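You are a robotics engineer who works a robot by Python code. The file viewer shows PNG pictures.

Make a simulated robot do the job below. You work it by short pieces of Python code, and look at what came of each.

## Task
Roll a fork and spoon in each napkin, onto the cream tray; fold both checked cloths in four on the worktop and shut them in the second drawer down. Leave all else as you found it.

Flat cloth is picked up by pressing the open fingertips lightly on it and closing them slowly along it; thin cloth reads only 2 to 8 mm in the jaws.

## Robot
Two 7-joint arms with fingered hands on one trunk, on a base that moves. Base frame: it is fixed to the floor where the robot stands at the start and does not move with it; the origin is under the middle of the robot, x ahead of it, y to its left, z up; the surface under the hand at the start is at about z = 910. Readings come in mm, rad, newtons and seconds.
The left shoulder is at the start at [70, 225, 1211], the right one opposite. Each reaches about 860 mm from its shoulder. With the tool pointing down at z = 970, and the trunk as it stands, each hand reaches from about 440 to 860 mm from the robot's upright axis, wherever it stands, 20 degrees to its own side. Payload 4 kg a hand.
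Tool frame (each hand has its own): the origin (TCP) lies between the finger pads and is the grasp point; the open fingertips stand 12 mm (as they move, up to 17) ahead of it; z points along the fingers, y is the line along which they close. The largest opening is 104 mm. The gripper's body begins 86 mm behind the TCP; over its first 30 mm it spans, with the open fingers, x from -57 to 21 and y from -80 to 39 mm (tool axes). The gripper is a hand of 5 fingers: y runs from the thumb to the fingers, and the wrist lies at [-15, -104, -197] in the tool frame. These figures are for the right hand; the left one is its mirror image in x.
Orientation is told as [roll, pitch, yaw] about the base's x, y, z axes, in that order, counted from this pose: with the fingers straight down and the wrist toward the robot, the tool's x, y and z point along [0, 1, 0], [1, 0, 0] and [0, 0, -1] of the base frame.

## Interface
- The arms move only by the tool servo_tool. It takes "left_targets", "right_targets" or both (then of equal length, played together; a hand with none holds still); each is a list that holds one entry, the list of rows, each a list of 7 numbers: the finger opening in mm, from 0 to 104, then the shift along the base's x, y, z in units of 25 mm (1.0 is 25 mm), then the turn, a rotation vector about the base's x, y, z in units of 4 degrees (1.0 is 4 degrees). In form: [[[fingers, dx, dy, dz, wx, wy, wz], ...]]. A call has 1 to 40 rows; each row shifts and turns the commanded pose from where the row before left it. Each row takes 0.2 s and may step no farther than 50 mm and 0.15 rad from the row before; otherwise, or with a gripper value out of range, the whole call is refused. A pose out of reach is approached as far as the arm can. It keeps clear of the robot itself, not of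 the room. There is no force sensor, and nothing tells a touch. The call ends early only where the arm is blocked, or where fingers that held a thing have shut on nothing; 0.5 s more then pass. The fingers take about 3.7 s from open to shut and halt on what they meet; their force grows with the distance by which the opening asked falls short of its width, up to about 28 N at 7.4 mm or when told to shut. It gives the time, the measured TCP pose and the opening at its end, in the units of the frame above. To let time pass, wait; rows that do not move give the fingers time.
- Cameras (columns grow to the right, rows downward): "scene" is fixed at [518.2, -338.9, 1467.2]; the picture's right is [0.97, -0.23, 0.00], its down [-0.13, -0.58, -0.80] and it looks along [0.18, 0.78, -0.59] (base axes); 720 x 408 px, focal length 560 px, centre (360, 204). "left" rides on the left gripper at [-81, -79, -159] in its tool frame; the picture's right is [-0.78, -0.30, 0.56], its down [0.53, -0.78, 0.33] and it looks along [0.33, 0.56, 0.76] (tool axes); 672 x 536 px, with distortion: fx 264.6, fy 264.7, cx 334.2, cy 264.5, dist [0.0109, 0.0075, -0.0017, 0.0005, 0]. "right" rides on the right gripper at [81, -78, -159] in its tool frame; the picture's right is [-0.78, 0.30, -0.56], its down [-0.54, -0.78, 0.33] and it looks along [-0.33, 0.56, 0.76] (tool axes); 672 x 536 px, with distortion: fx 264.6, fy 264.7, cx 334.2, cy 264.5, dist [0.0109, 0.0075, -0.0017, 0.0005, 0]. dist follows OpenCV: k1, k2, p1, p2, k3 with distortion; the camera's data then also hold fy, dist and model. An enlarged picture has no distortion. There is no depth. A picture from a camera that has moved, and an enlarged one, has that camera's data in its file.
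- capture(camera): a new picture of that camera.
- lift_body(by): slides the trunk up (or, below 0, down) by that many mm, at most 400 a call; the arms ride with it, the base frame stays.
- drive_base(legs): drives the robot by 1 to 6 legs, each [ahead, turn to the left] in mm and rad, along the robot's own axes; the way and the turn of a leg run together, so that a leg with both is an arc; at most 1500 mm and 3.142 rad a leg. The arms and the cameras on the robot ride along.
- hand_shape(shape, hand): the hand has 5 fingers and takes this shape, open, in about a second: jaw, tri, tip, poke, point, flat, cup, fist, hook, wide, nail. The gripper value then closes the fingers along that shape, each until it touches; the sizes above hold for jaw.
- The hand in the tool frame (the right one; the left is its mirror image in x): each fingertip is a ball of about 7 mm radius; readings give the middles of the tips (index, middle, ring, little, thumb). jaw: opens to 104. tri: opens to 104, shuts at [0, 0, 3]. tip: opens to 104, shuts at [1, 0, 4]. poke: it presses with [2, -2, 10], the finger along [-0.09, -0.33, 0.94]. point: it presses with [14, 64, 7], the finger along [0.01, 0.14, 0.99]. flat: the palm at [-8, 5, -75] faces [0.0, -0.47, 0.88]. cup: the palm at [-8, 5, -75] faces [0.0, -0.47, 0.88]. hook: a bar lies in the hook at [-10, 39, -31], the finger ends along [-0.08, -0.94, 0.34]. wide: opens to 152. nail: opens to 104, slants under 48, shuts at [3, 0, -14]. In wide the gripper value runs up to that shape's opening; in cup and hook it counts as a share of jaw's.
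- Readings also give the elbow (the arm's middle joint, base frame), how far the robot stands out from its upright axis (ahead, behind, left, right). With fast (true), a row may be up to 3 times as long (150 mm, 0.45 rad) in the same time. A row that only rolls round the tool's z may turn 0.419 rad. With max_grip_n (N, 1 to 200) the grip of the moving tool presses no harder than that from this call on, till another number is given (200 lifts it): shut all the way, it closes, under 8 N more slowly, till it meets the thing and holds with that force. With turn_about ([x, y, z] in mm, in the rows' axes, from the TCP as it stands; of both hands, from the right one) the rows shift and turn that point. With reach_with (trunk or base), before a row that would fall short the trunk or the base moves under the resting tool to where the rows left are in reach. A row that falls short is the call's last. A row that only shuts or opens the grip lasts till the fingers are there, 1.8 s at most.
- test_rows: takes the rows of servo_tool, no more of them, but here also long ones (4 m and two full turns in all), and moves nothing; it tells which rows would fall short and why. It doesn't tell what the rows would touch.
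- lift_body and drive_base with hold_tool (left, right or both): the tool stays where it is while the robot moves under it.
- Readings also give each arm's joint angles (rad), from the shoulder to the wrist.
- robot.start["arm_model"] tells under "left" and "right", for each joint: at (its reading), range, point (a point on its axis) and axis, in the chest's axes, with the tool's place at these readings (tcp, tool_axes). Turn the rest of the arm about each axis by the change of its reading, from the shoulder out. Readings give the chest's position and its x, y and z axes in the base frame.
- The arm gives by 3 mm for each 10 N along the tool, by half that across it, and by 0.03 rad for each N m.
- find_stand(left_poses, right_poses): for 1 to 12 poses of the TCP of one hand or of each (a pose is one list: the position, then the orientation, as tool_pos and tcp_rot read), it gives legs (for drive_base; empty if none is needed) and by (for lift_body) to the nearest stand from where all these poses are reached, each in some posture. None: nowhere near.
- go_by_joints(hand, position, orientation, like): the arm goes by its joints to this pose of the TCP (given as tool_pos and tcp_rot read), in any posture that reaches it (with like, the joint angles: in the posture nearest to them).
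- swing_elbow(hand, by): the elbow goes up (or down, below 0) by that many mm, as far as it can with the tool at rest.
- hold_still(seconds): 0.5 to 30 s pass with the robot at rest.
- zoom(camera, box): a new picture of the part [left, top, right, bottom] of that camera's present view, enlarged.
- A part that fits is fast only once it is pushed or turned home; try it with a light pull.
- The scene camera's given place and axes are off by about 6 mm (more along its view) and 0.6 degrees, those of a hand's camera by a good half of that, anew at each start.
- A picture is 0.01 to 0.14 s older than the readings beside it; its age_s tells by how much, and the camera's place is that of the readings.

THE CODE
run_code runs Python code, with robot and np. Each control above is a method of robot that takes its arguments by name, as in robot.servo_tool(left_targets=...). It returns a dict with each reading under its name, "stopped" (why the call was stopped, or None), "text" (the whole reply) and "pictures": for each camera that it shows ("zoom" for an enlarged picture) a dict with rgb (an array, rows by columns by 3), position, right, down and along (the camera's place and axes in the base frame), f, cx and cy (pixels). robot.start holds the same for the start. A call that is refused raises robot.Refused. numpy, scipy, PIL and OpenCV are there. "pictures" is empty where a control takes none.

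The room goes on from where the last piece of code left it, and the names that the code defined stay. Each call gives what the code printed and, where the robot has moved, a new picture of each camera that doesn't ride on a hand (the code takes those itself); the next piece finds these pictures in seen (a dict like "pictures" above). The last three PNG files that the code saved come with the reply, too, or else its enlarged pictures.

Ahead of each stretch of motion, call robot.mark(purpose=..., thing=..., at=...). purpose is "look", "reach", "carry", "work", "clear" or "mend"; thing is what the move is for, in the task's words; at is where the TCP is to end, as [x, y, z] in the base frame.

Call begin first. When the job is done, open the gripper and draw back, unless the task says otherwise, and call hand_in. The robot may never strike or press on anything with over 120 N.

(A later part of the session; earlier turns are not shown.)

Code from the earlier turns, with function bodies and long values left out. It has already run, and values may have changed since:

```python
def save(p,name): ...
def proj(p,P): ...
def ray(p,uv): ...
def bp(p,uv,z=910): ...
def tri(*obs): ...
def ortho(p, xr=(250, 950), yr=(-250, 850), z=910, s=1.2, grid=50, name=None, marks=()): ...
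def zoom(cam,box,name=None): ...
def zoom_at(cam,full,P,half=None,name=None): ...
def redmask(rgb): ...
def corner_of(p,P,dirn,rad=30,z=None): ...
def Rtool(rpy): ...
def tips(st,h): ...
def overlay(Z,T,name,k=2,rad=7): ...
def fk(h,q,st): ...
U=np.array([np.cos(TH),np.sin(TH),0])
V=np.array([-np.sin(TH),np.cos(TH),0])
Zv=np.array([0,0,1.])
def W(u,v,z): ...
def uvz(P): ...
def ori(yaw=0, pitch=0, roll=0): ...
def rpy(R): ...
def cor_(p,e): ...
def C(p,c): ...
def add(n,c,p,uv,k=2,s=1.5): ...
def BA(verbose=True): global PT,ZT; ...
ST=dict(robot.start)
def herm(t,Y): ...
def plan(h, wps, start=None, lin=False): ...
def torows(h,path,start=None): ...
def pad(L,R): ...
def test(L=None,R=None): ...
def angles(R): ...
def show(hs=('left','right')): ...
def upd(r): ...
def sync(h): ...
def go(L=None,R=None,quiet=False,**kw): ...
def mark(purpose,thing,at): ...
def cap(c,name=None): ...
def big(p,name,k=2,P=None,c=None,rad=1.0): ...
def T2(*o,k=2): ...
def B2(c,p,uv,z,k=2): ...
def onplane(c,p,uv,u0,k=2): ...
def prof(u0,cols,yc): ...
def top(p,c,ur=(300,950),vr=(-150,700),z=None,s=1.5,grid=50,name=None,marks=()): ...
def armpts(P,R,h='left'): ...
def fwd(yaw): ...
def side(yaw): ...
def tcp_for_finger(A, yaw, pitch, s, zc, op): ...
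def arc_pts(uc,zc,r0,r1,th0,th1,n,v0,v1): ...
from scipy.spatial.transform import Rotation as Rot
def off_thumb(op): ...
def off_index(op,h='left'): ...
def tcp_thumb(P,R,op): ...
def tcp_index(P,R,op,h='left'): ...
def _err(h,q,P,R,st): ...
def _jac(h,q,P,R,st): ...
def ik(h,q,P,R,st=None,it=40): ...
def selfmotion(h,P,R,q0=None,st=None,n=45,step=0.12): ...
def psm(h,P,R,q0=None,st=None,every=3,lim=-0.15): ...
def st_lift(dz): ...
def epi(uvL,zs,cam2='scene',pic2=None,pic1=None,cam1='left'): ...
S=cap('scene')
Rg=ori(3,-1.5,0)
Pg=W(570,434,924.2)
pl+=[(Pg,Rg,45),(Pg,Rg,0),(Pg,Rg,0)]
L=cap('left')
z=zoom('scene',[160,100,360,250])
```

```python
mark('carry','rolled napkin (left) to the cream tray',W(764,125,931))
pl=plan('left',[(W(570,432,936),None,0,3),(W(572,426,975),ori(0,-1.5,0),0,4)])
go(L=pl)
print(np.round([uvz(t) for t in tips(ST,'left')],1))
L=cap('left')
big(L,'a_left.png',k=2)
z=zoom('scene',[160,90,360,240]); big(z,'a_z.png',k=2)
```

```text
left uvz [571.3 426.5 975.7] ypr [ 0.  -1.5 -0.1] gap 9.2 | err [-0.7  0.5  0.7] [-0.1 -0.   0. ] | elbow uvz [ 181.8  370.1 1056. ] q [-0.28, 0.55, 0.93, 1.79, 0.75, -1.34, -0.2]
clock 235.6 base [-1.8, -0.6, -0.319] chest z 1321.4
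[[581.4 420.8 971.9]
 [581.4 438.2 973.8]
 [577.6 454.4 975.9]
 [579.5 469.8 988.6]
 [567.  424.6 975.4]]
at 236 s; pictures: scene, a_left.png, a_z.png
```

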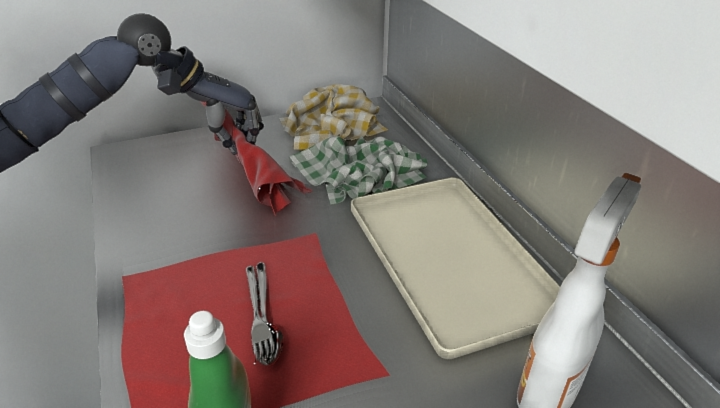

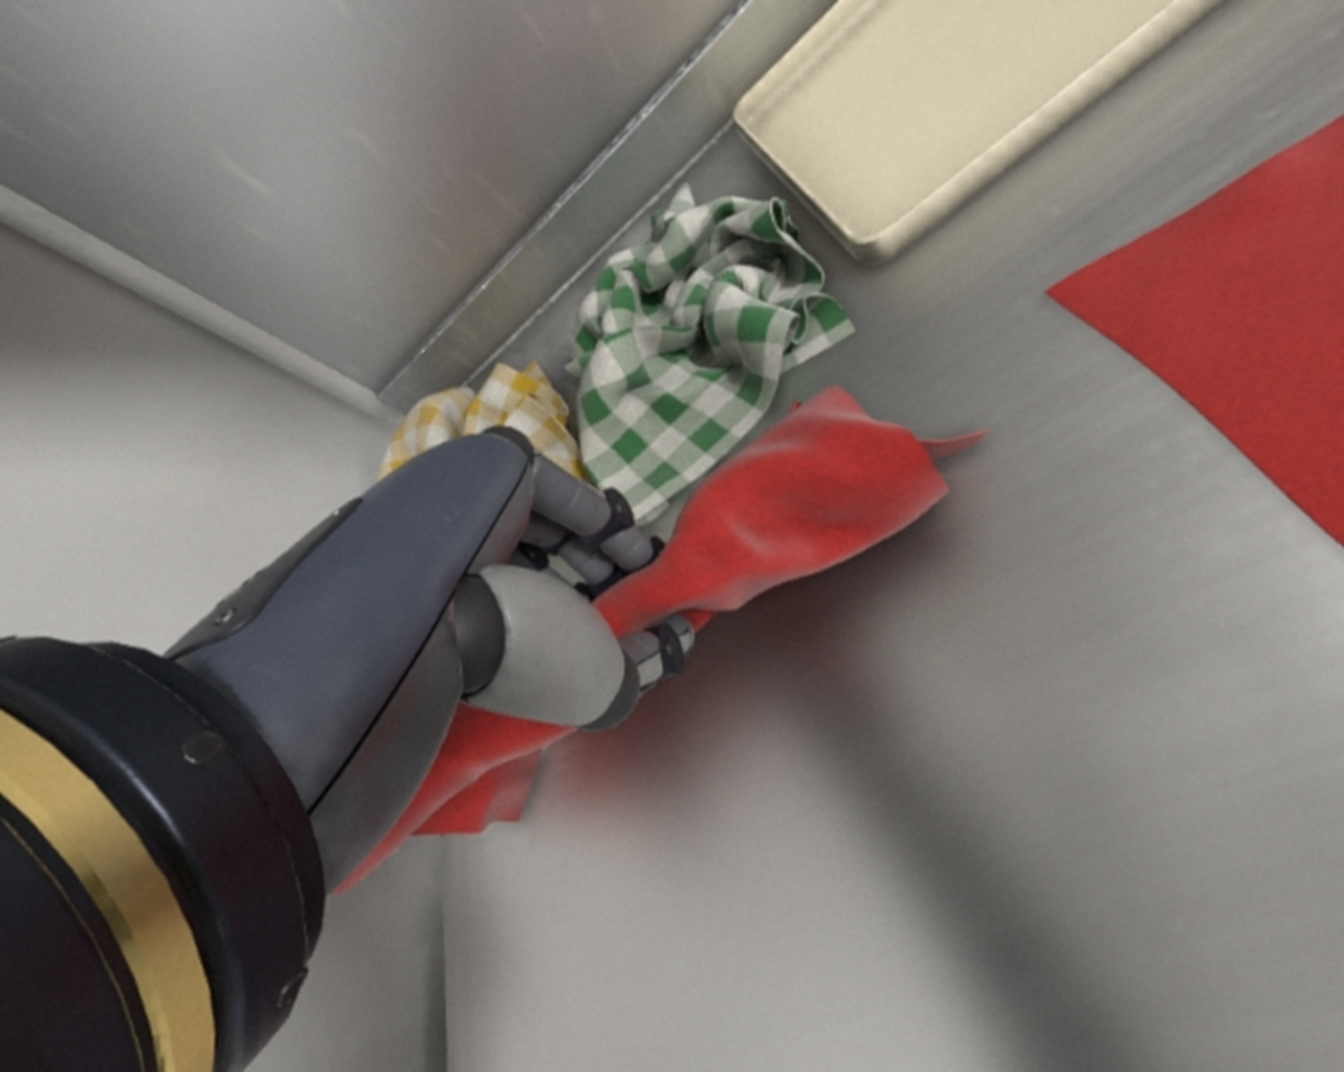

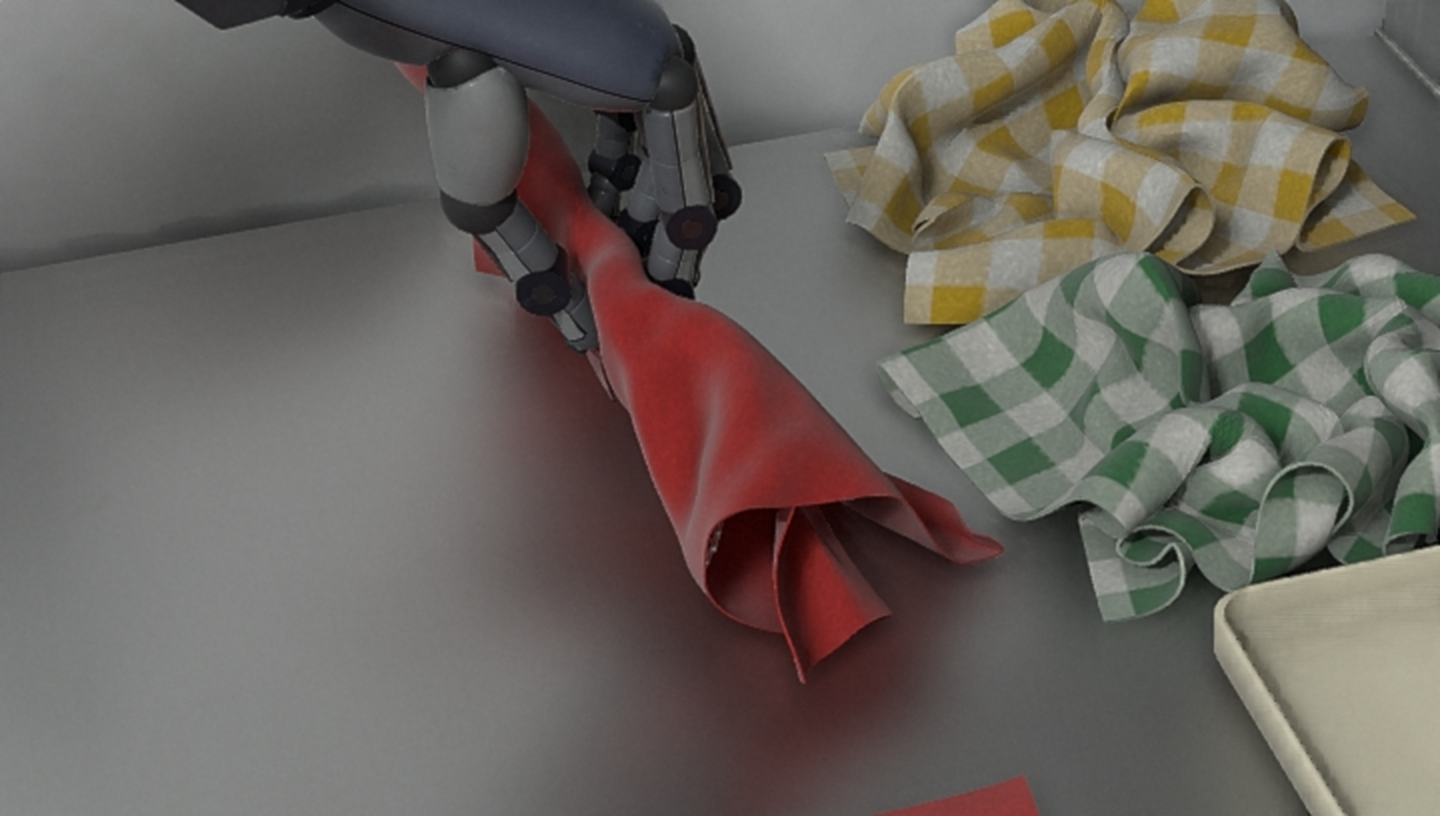

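```python
print('flap corner',T2(('left',L,(986,432)),('scene',z,(803,682))))
print('near top edge',T2(('left',L,(948,490)),('scene',z,(708,535))))
print('far top edge',T2(('left',L,(838,387)),('scene',z,(895,497))))
print('tail corner R',T2(('left',L,(797,402)),('scene',z,(1003,551))))
print('left end',T2(('left',L,(338,891)),('scene',z,(397,64))))
print('tail corner L',T2(('left',L,(520,822)),('scene',z,(476,270))))
z2=zoom('scene',[235,150,315,220]); big(z2,'a_z.png',k=2)
Rr=cap('right'); big(Rr,'a_r.png',k=2)
```

```text
flap corner (array([597.9, 295.5, 922.6]), array([1.1, 1.1]))
near top edge (array([574.9, 323.2, 957.8]), array([4.8, 4.8]))
far top edge (array([635.6, 330.6, 954.2]), array([1.2, 1.2]))
tail corner R (array([673.2, 347.2, 915.4]), array([0., 0.]))
left end (array([536.5, 606.4, 986.1]), array([1.4, 1.4]))
tail corner L (array([547.6, 570.2, 919.5]), array([0.2, 0.2]))
at 237 s; pictures: a_z.png, a_r.png
```

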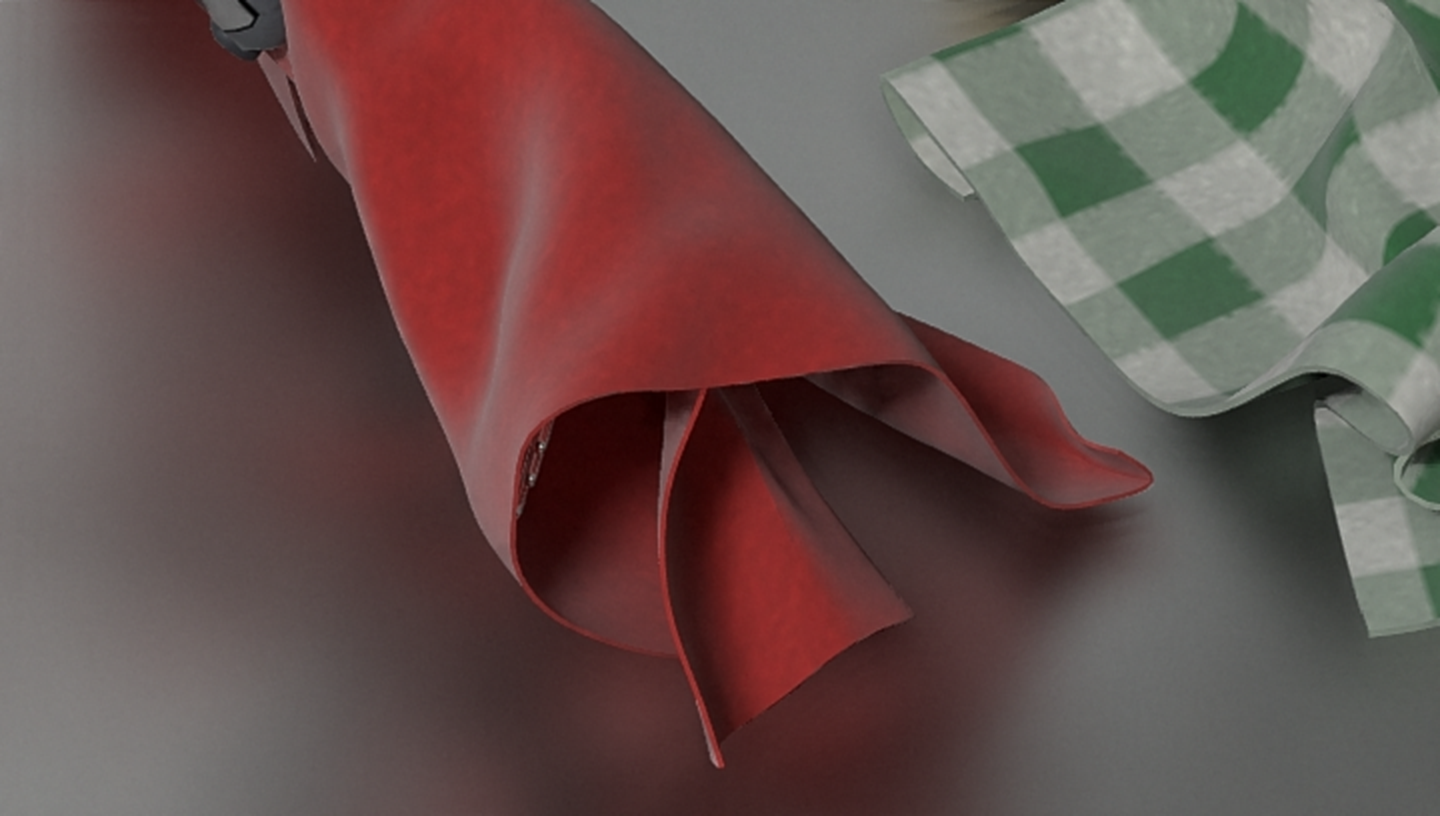

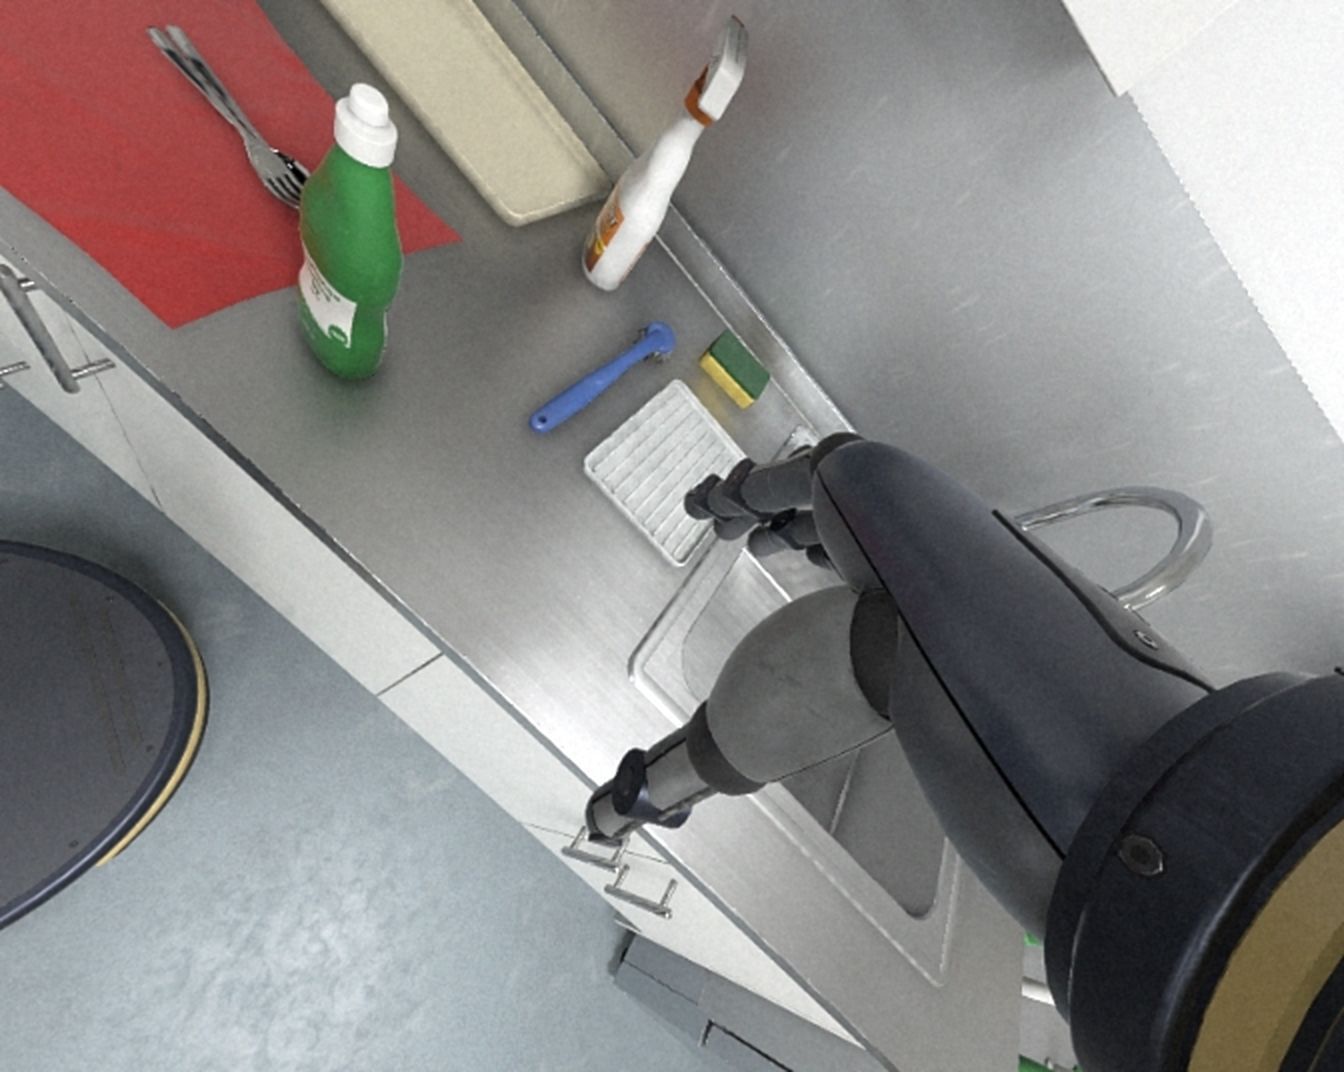

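```python
def rotU(a): return Rot.from_rotvec(U*np.radians(a)).as_matrix()
def rotV(a): return Rot.from_rotvec(V*np.radians(a)).as_matrix()
def rotZ(a): return Rot.from_rotvec(Zv*np.radians(a)).as_matrix()
Rc=rotU(-16)@ori(-11,-1.5,0)
pl=plan('left',[(W(580,405,1005),rotU(-14)@ori(-3,-1.5,0),0,5),(W(620,270,1030),rotU(-16)@ori(-8,-1.5,0),0,7),(W(655,110,1025),Rc,0,9)])
test(L=pl); print(armpts(pl[-1][0],Rc,'left')); psm('left',pl[-1][0],Rc,every=8)
go(L=pl)
L=cap('left')
big(L,'a_left.png',k=2)
z=zoom('scene',[230,130,510,400]); big(z,'a_z.png',k=2)
```

```text
every row is in reach
{'wrist': array([ 550.7,  197.7, 1201.9]), 'cam': array([ 558.9,   91.9, 1193.4])}
elbow [ 437.   46. 1448.] q [ 2.  -0.   2.5  1.9 -0.8 -0.9 -1.9] margin 0.08 j3
elbow [ 404.  -49. 1322.] q [ 1.6 -0.3  2.   1.9 -0.7 -1.3 -1.5] margin 0.05 j2
elbow [ 361.  -48. 1182.] q [ 1.1 -0.4  1.4  1.9 -0.4 -1.6 -1. ] margin -0.01 j2
elbow [ 321.   36. 1068.] q [ 0.6 -0.2  0.9  1.9 -0.  -1.7 -0.5] margin 0.19 j2
elbow [ 298.  188. 1022.] q [ 0.3  0.2  0.5  1.9  0.4 -1.6 -0. ] margin 0.44 j6
elbow [ 306.  348. 1082.] q [ 0.2  0.7  0.1  1.9  0.7 -1.2  0.5] margin 0.63 j4
elbow [ 340.  426. 1209.] q [ 0.3  1.2 -0.5  1.9  0.9 -0.9  0.9] margin 0.63 j4
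elbow [ 359.  432. 1273.] q [ 0.9  1.4 -1.1  1.9  0.9 -0.7  1.1] margin 0.63 j4
elbow [ 371.  428. 1309.] q [ 1.5  1.4 -1.9  1.9  0.8 -0.6  1.3] margin 0.63 j4
elbow [ 387.  411. 1358.] q [ 2.1  1.3 -2.5  1.9  0.7 -0.5  1.5] margin 0.01 j3
left uvz [ 654.4  110.1 1025.1] ypr [ -9.8  -4.4 -15.8] gap 9.2 | err [-0.6  0.1  0.1] [-0.1  0.   0.4] | elbow uvz [ 296.9  276.  1039. ] q [0.21, 0.46, 0.26, 1.89, 0.57, -1.42, 0.28]
clock 242.1 base [-1.8, -0.6, -0.319] chest z 1320.9
at 242 s; pictures: scene, a_left.png, a_z.png
```

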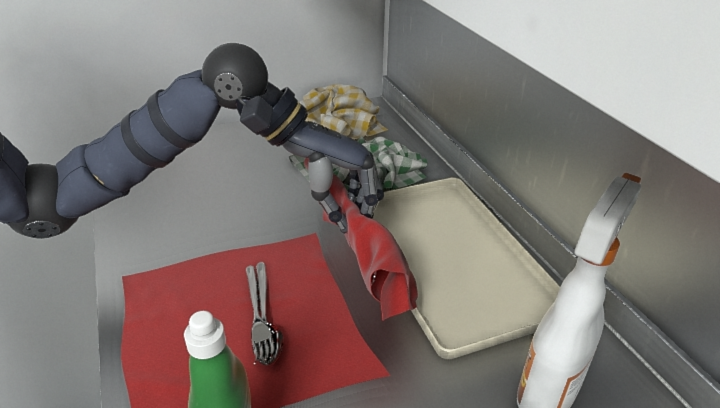

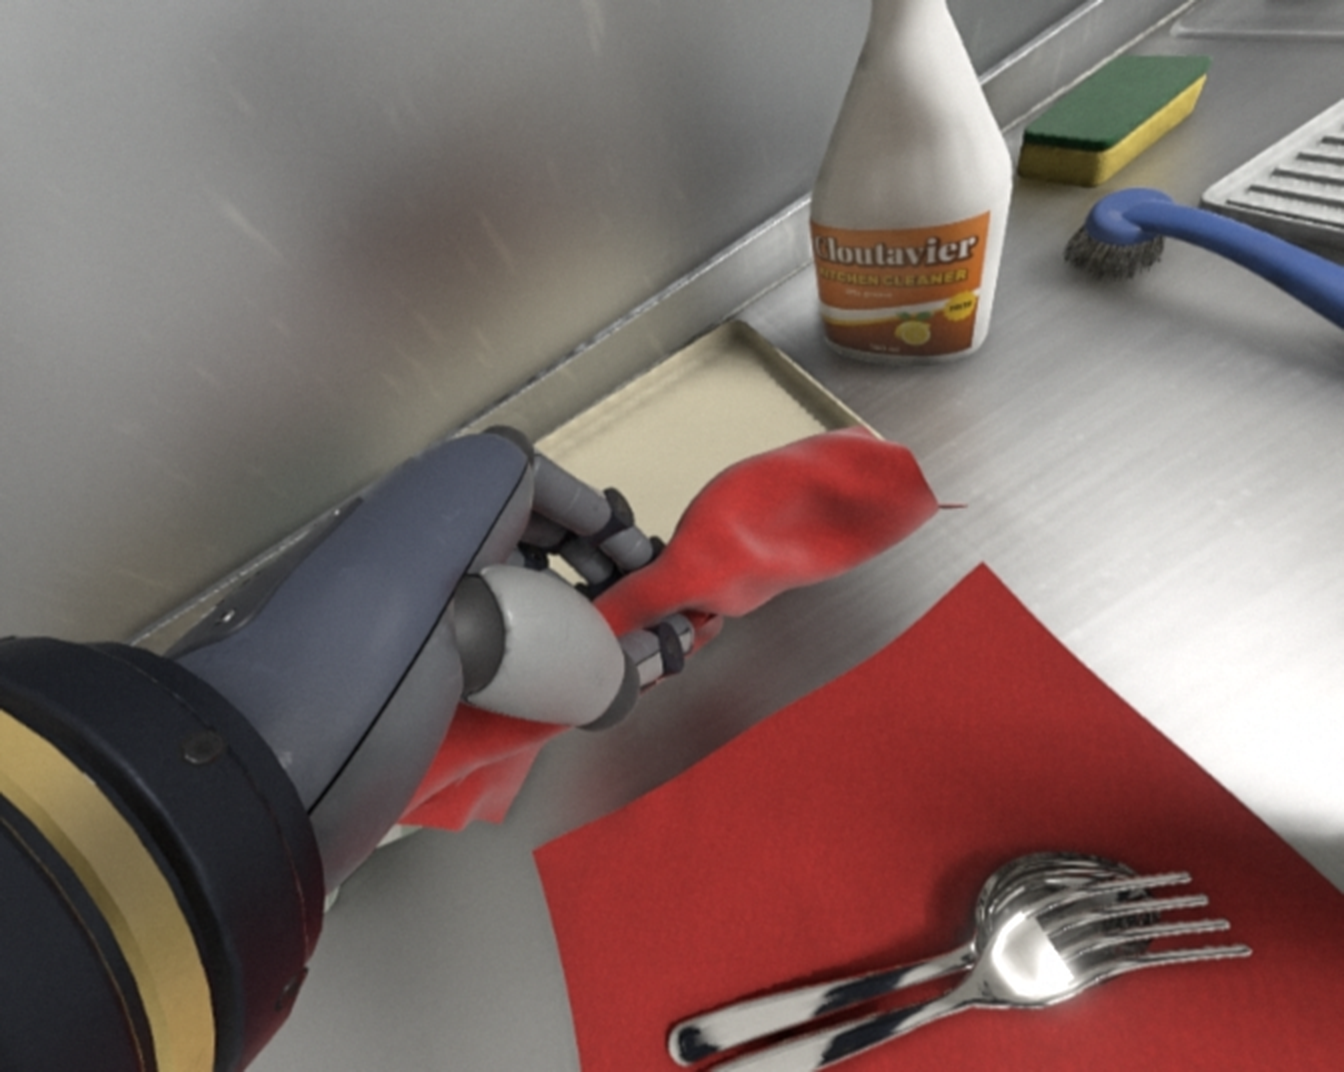

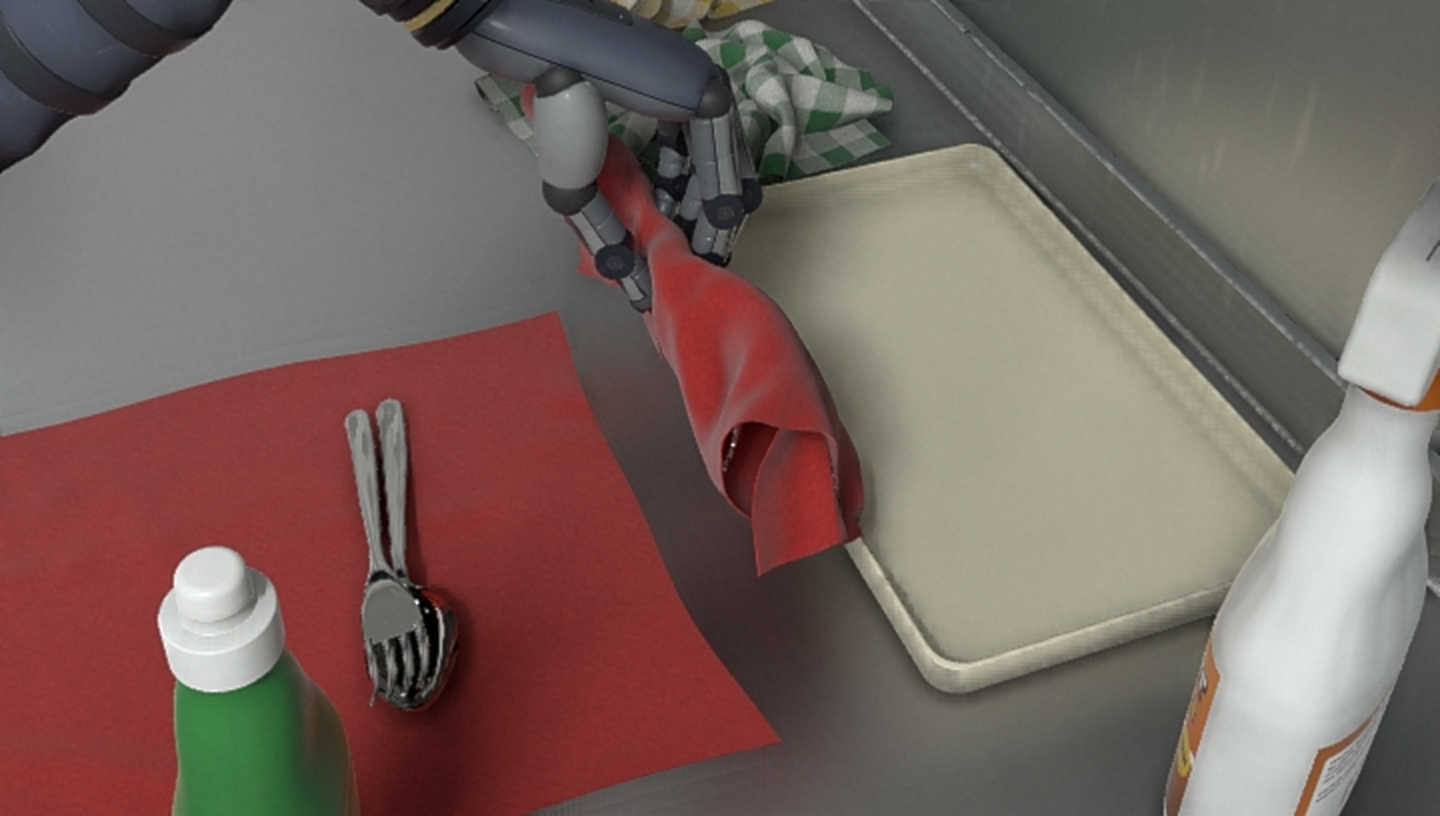

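```python
print('flap corner',T2(('left',L,(967,506)),('scene',z,(758,575))))
print('tail corner L',T2(('left',L,(503,822)),('scene',z,(581,270))))
print('top edge',T2(('left',L,(910,449)),('scene',z,(826,436))), T2(('left',L,(939,508)),('scene',z,(722,445))))
Rf=rotU(-5)@ori(-9,-1.5,0)
psm('left',W(764,108,934),Rf,every=5)
top(L,'left',(560,940),(-120,320),z=1005,s=2.2,grid=20,name='a_top.png')
```

```text
flap corner (array([646.5, -17.3, 987.8]), array([0., 0.]))
tail corner L (array([659.8, 239.8, 937.6]), array([0.4, 0.4]))
top edge (array([ 670.6,   -1.5, 1028. ]), array([9.7, 9.7])) (array([ 638.1,    9.9, 1029. ]), array([4.4, 4.4]))
elbow [ 473.   78. 1362.] q [ 1.8  0.1  2.6  1.3 -1.  -0.5 -1.8] margin -0.08 j3
elbow [ 452.   20. 1313.] q [ 1.6 -0.1  2.3  1.3 -0.9 -0.7 -1.5] margin 0.28 j3
elbow [ 425.   -9. 1247.] q [ 1.4 -0.2  1.9  1.3 -0.7 -0.9 -1.2] margin 0.19 j2
elbow [ 398.   -5. 1178.] q [ 1.1 -0.2  1.5  1.3 -0.5 -1.  -1. ] margin 0.16 j2
elbow [ 375.   30. 1115.] q [ 0.9 -0.2  1.1  1.3 -0.3 -1.1 -0.7] margin 0.23 j2
elbow [ 359.   92. 1071.] q [ 0.7 -0.   0.7  1.3 -0.1 -1.2 -0.4] margin 0.40 j2
elbow [ 356.  170. 1055.] q [ 0.5  0.2  0.3  1.3  0.2 -1.2 -0.1] margin 0.63 j2
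elbow [ 366.  248. 1074.] q [ 0.5  0.5 -0.   1.3  0.4 -1.1  0.2] margin 0.89 j2
elbow [ 385.  306. 1119.] q [ 0.6  0.7 -0.4  1.3  0.6 -1.   0.5] margin 1.03 j6
elbow [ 408.  334. 1173.] q [ 0.8  0.9 -0.9  1.3  0.8 -0.8  0.7] margin 1.18 j6
elbow [ 427.  340. 1222.] q [ 1.   1.  -1.3  1.3  0.9 -0.7  0.9] margin 1.23 j4
elbow [ 444.  332. 1266.] q [ 1.3  1.  -1.8  1.3  0.9 -0.6  1.1] margin 0.76 j3
elbow [ 460.  310. 1309.] q [ 1.6  0.9 -2.3  1.3  1.  -0.4  1.3] margin 0.30 j3
elbow [ 474.  273. 1346.] q [ 1.8  0.8 -2.6  1.3  0.9 -0.2  1.6] margin -0.08 j3
at 242 s; pictures: a_top.png
```

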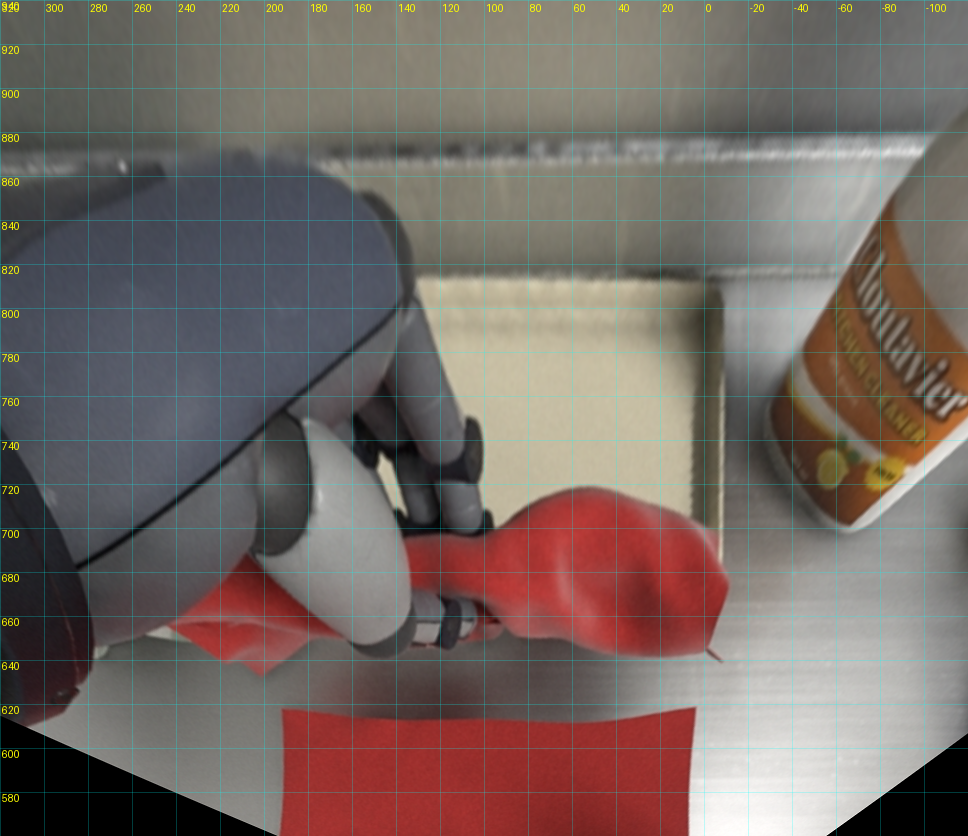

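```python
R8=rotU(-9)@ori(-10,-1.5,0)
pl=plan('left',[(W(672,108,988),R8,0,4),(W(715,107,976),None,0,4),(W(752,107,968),None,0,4),(W(761,107,954),None,0,3)])
test(L=pl)
go(L=pl)
L=cap('left')
big(L,'a_left.png',k=2)
z=zoom('scene',[330,170,550,370]); big(z,'a_z.png',k=2)
```

```text
every row is in reach
left uvz [761.  106.9 954. ] ypr [-9.6 -3.1 -8.9] gap 9.2 | err [-0.  -0.1 -0. ] [-0.  -0.1  0. ] | elbow uvz [ 360.9  239.7 1068. ] q [0.48, 0.45, 0.08, 1.34, 0.44, -1.16, 0.13]
clock 245.8 base [-1.8, -0.6, -0.319] chest z 1320.9
at 246 s; pictures: scene, a_left.png, a_z.png
```

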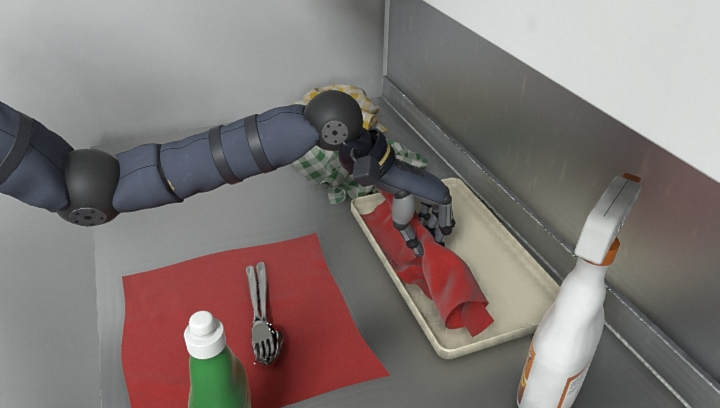

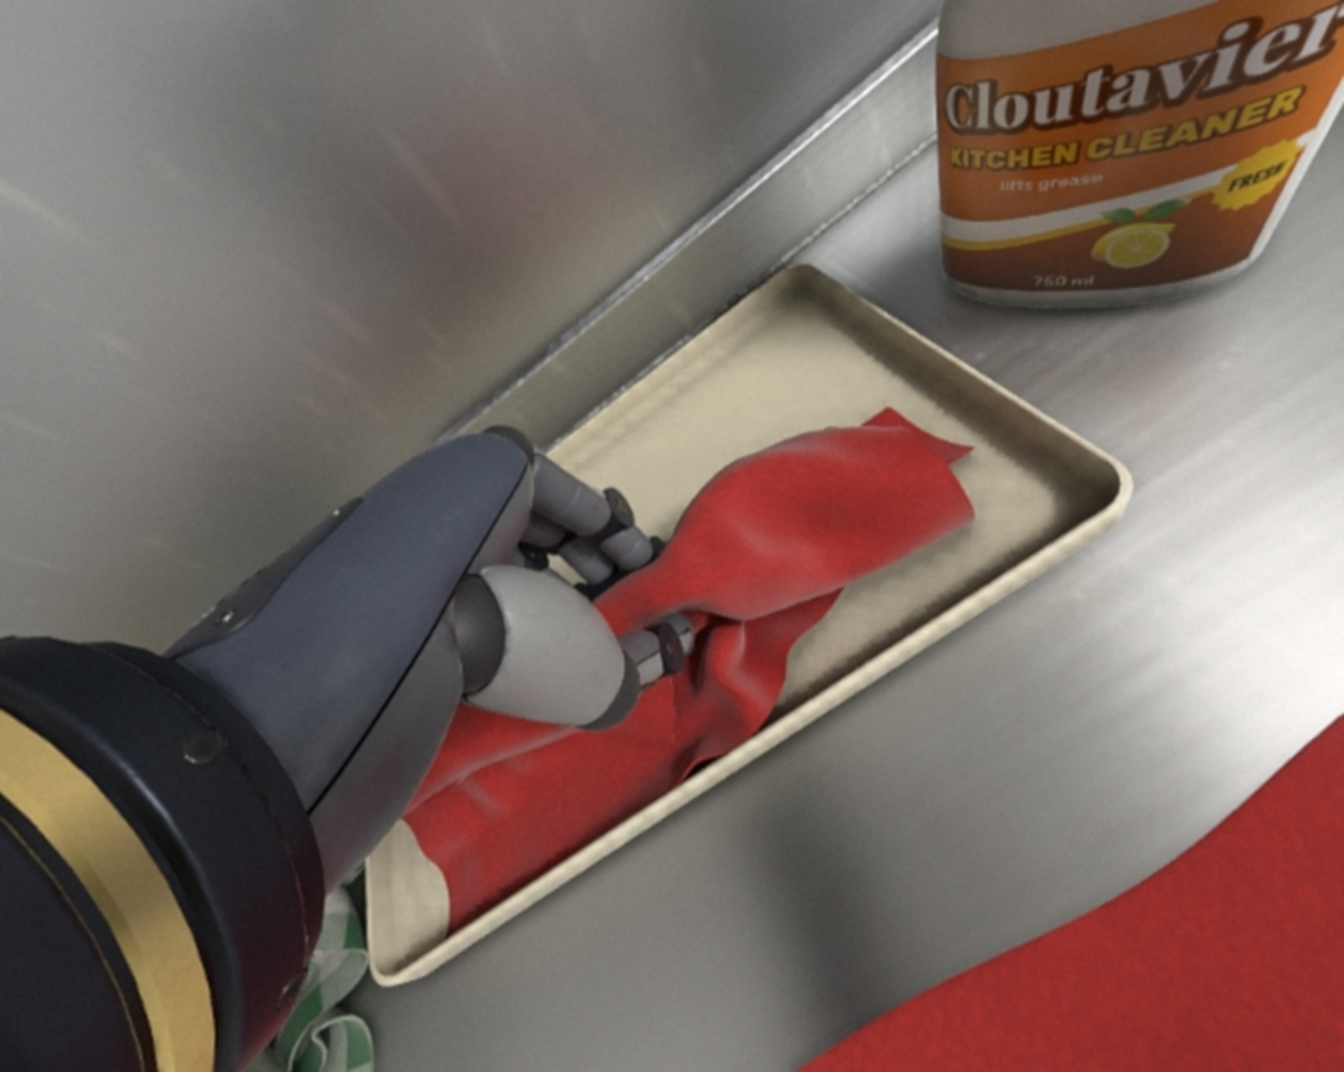

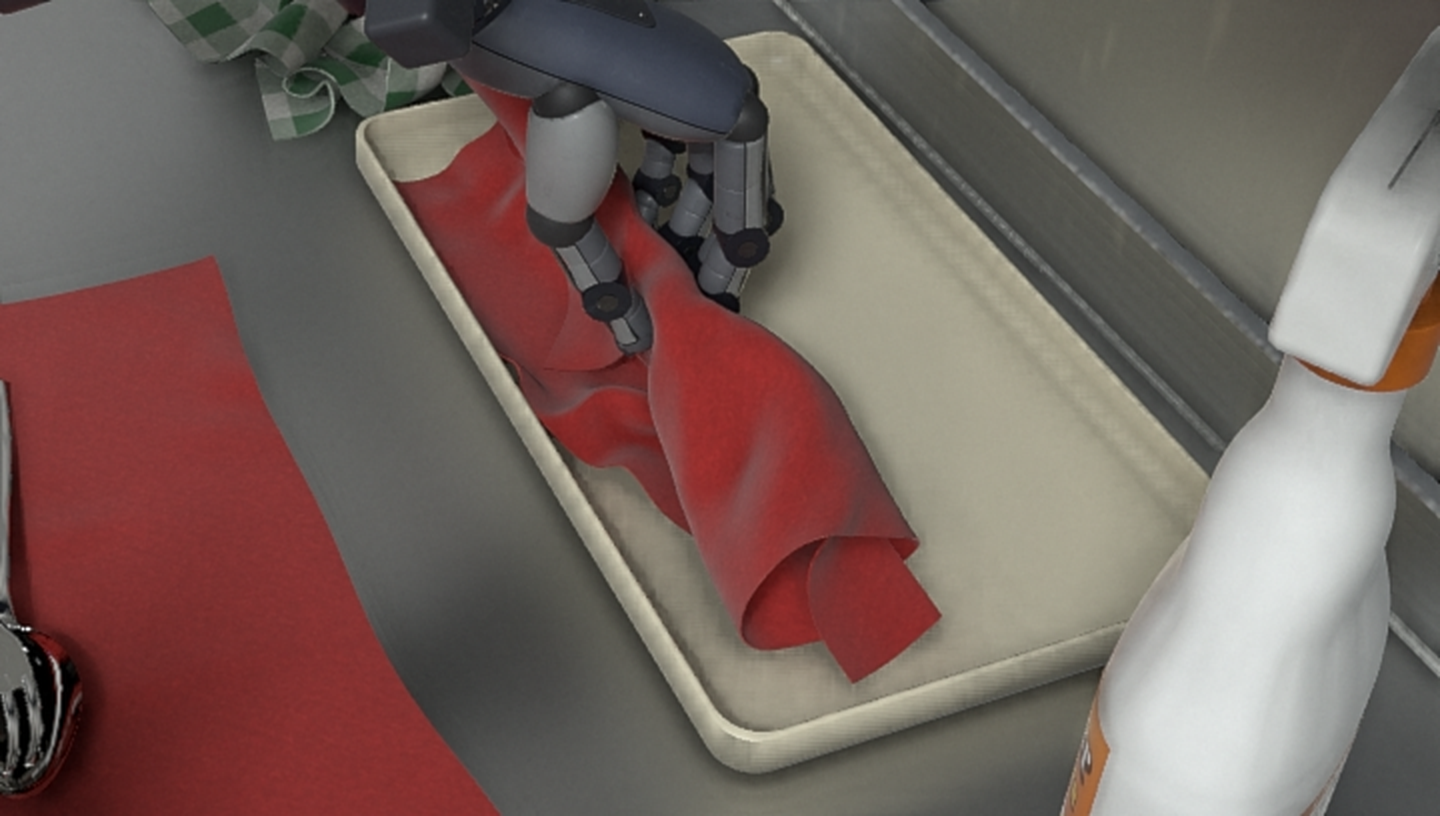

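```python
Rf=rotU(-2)@ori(-8,-3,0)
pl=plan('left',[(W(760,108,942),rotU(-5)@ori(-9,-2,0),0,3),(W(751,108,932),Rf,0,4)])
go(L=pl)
print(np.round([uvz(t) for t in tips(ST,'left')],1))
L=cap('left')
big(L,'a_left.png',k=2)
z=zoom('scene',[330,170,550,370]); big(z,'a_z.png',k=2)
```

```text
left uvz [750.5 107.6 932.2] ypr [-8.1 -3.4 -2. ] gap 9.2 | err [-0.5 -0.4  0.2] [-0.  -0.1 -0.2] | elbow uvz [ 348.4  236.2 1057. ] q [0.44, 0.43, 0.03, 1.38, 0.28, -1.14, 0.21]
clock 247.4 base [-1.8, -0.6, -0.319] chest z 1320.9
[[759.5 100.  929.5]
 [761.  116.9 930.8]
 [760.8 134.3 931.7]
 [764.5 149.8 944. ]
 [746.  106.3 931.8]]
at 248 s; pictures: scene, a_left.png, a_z.png
```

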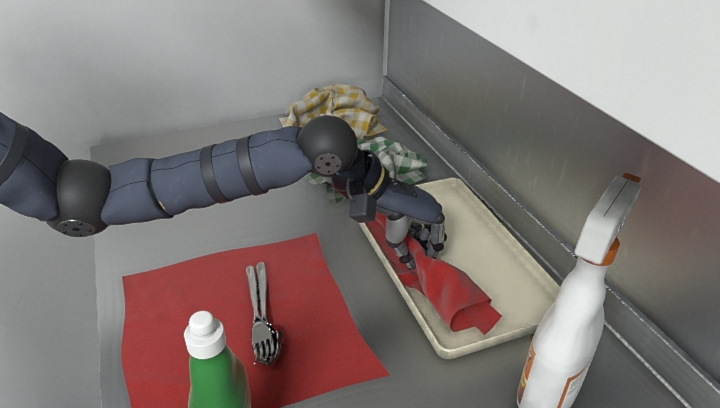

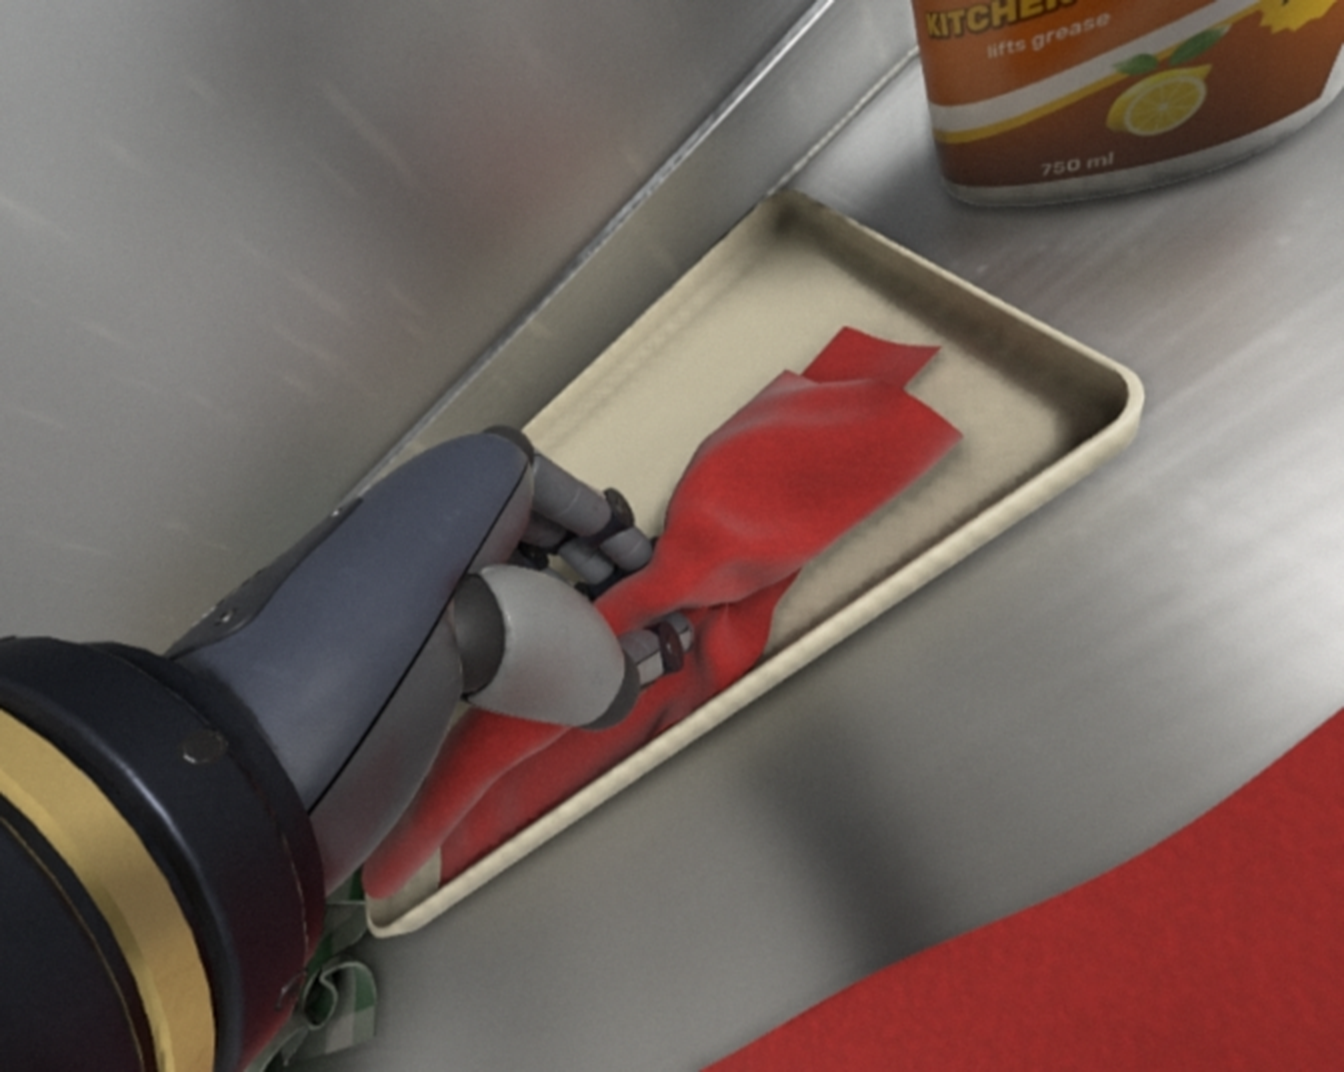

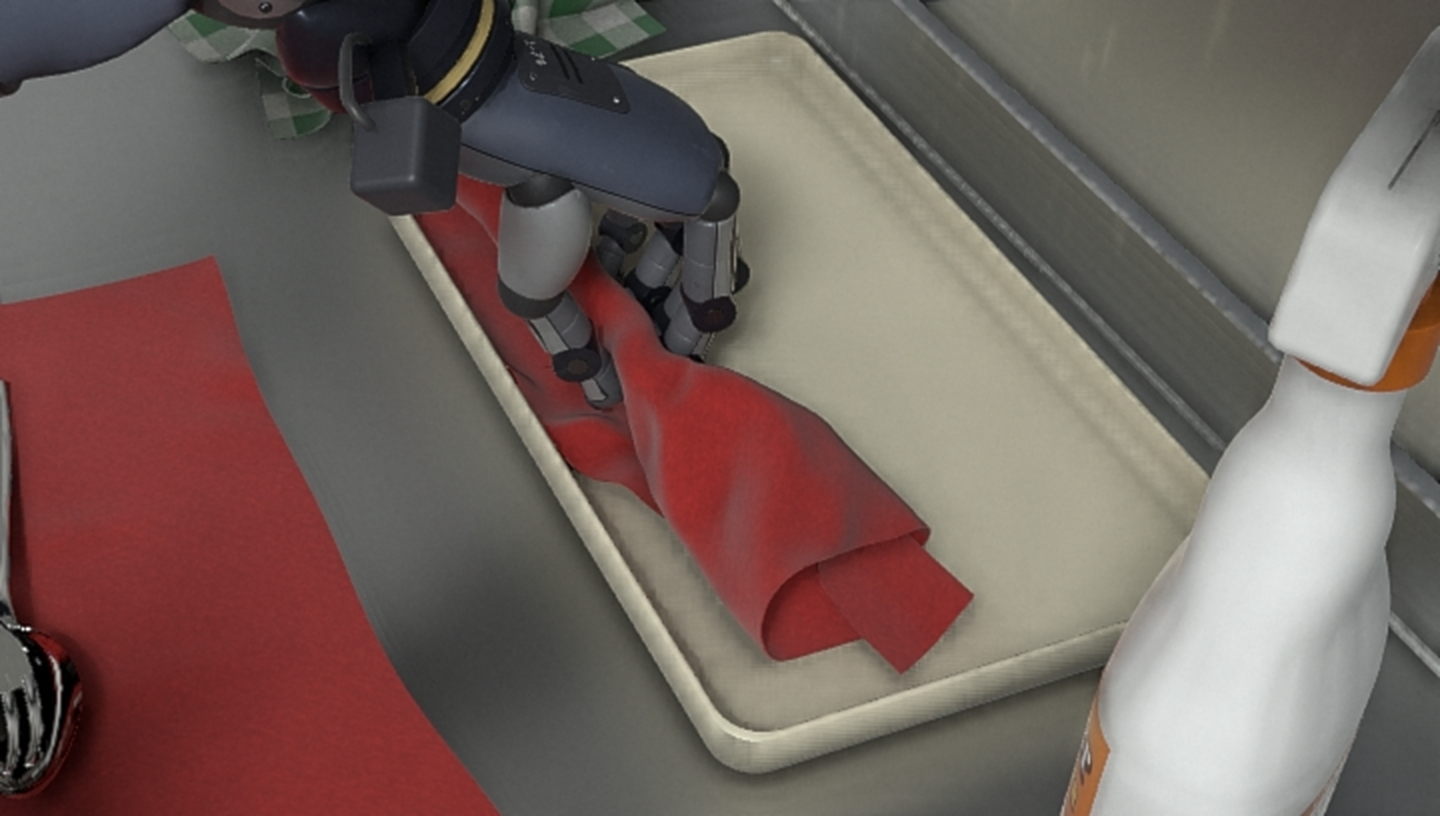

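```python
Rf=rotU(-1)@ori(-13,-3,0)
pl=plan('left',[(W(752,107,931),Rf,0,2)])
go(L=pl,quiet=True)
mark('clear','rolled napkin (left)',W(745,107,1000))
pl=plan('left',[(W(761,105,932),Rf,38,6)],lin=True)
pl+=plan('left',[(W(760,105,965),None,42,4),(W(720,108,1010),ori(-10,0,0),44,5)],start=pl[-1])
go(L=pl)
L=cap('left')
big(L,'a_left.png',k=2)
z=zoom('scene',[330,170,550,370]); big(z,'a_z.png',k=2)
top(L,'left',(600,940),(-100,320),z=928,s=2.5,grid=20,name='a_top.png')
```

```text
left uvz [ 719.8  108.3 1010.1] ypr [-10.1  -0.1   0. ] gap 42.8 | err [-0.2  0.3  0.1] [-0.  -0.1 -0.1] | elbow uvz [ 362.3  250.6 1071. ] q [0.47, 0.49, 0.02, 1.6, 0.33, -1.45, 0.23]
clock 251.7 base [-1.8, -0.6, -0.319] chest z 1320.9
at 252 s; pictures: scene, a_left.png, a_z.png, a_top.png
```

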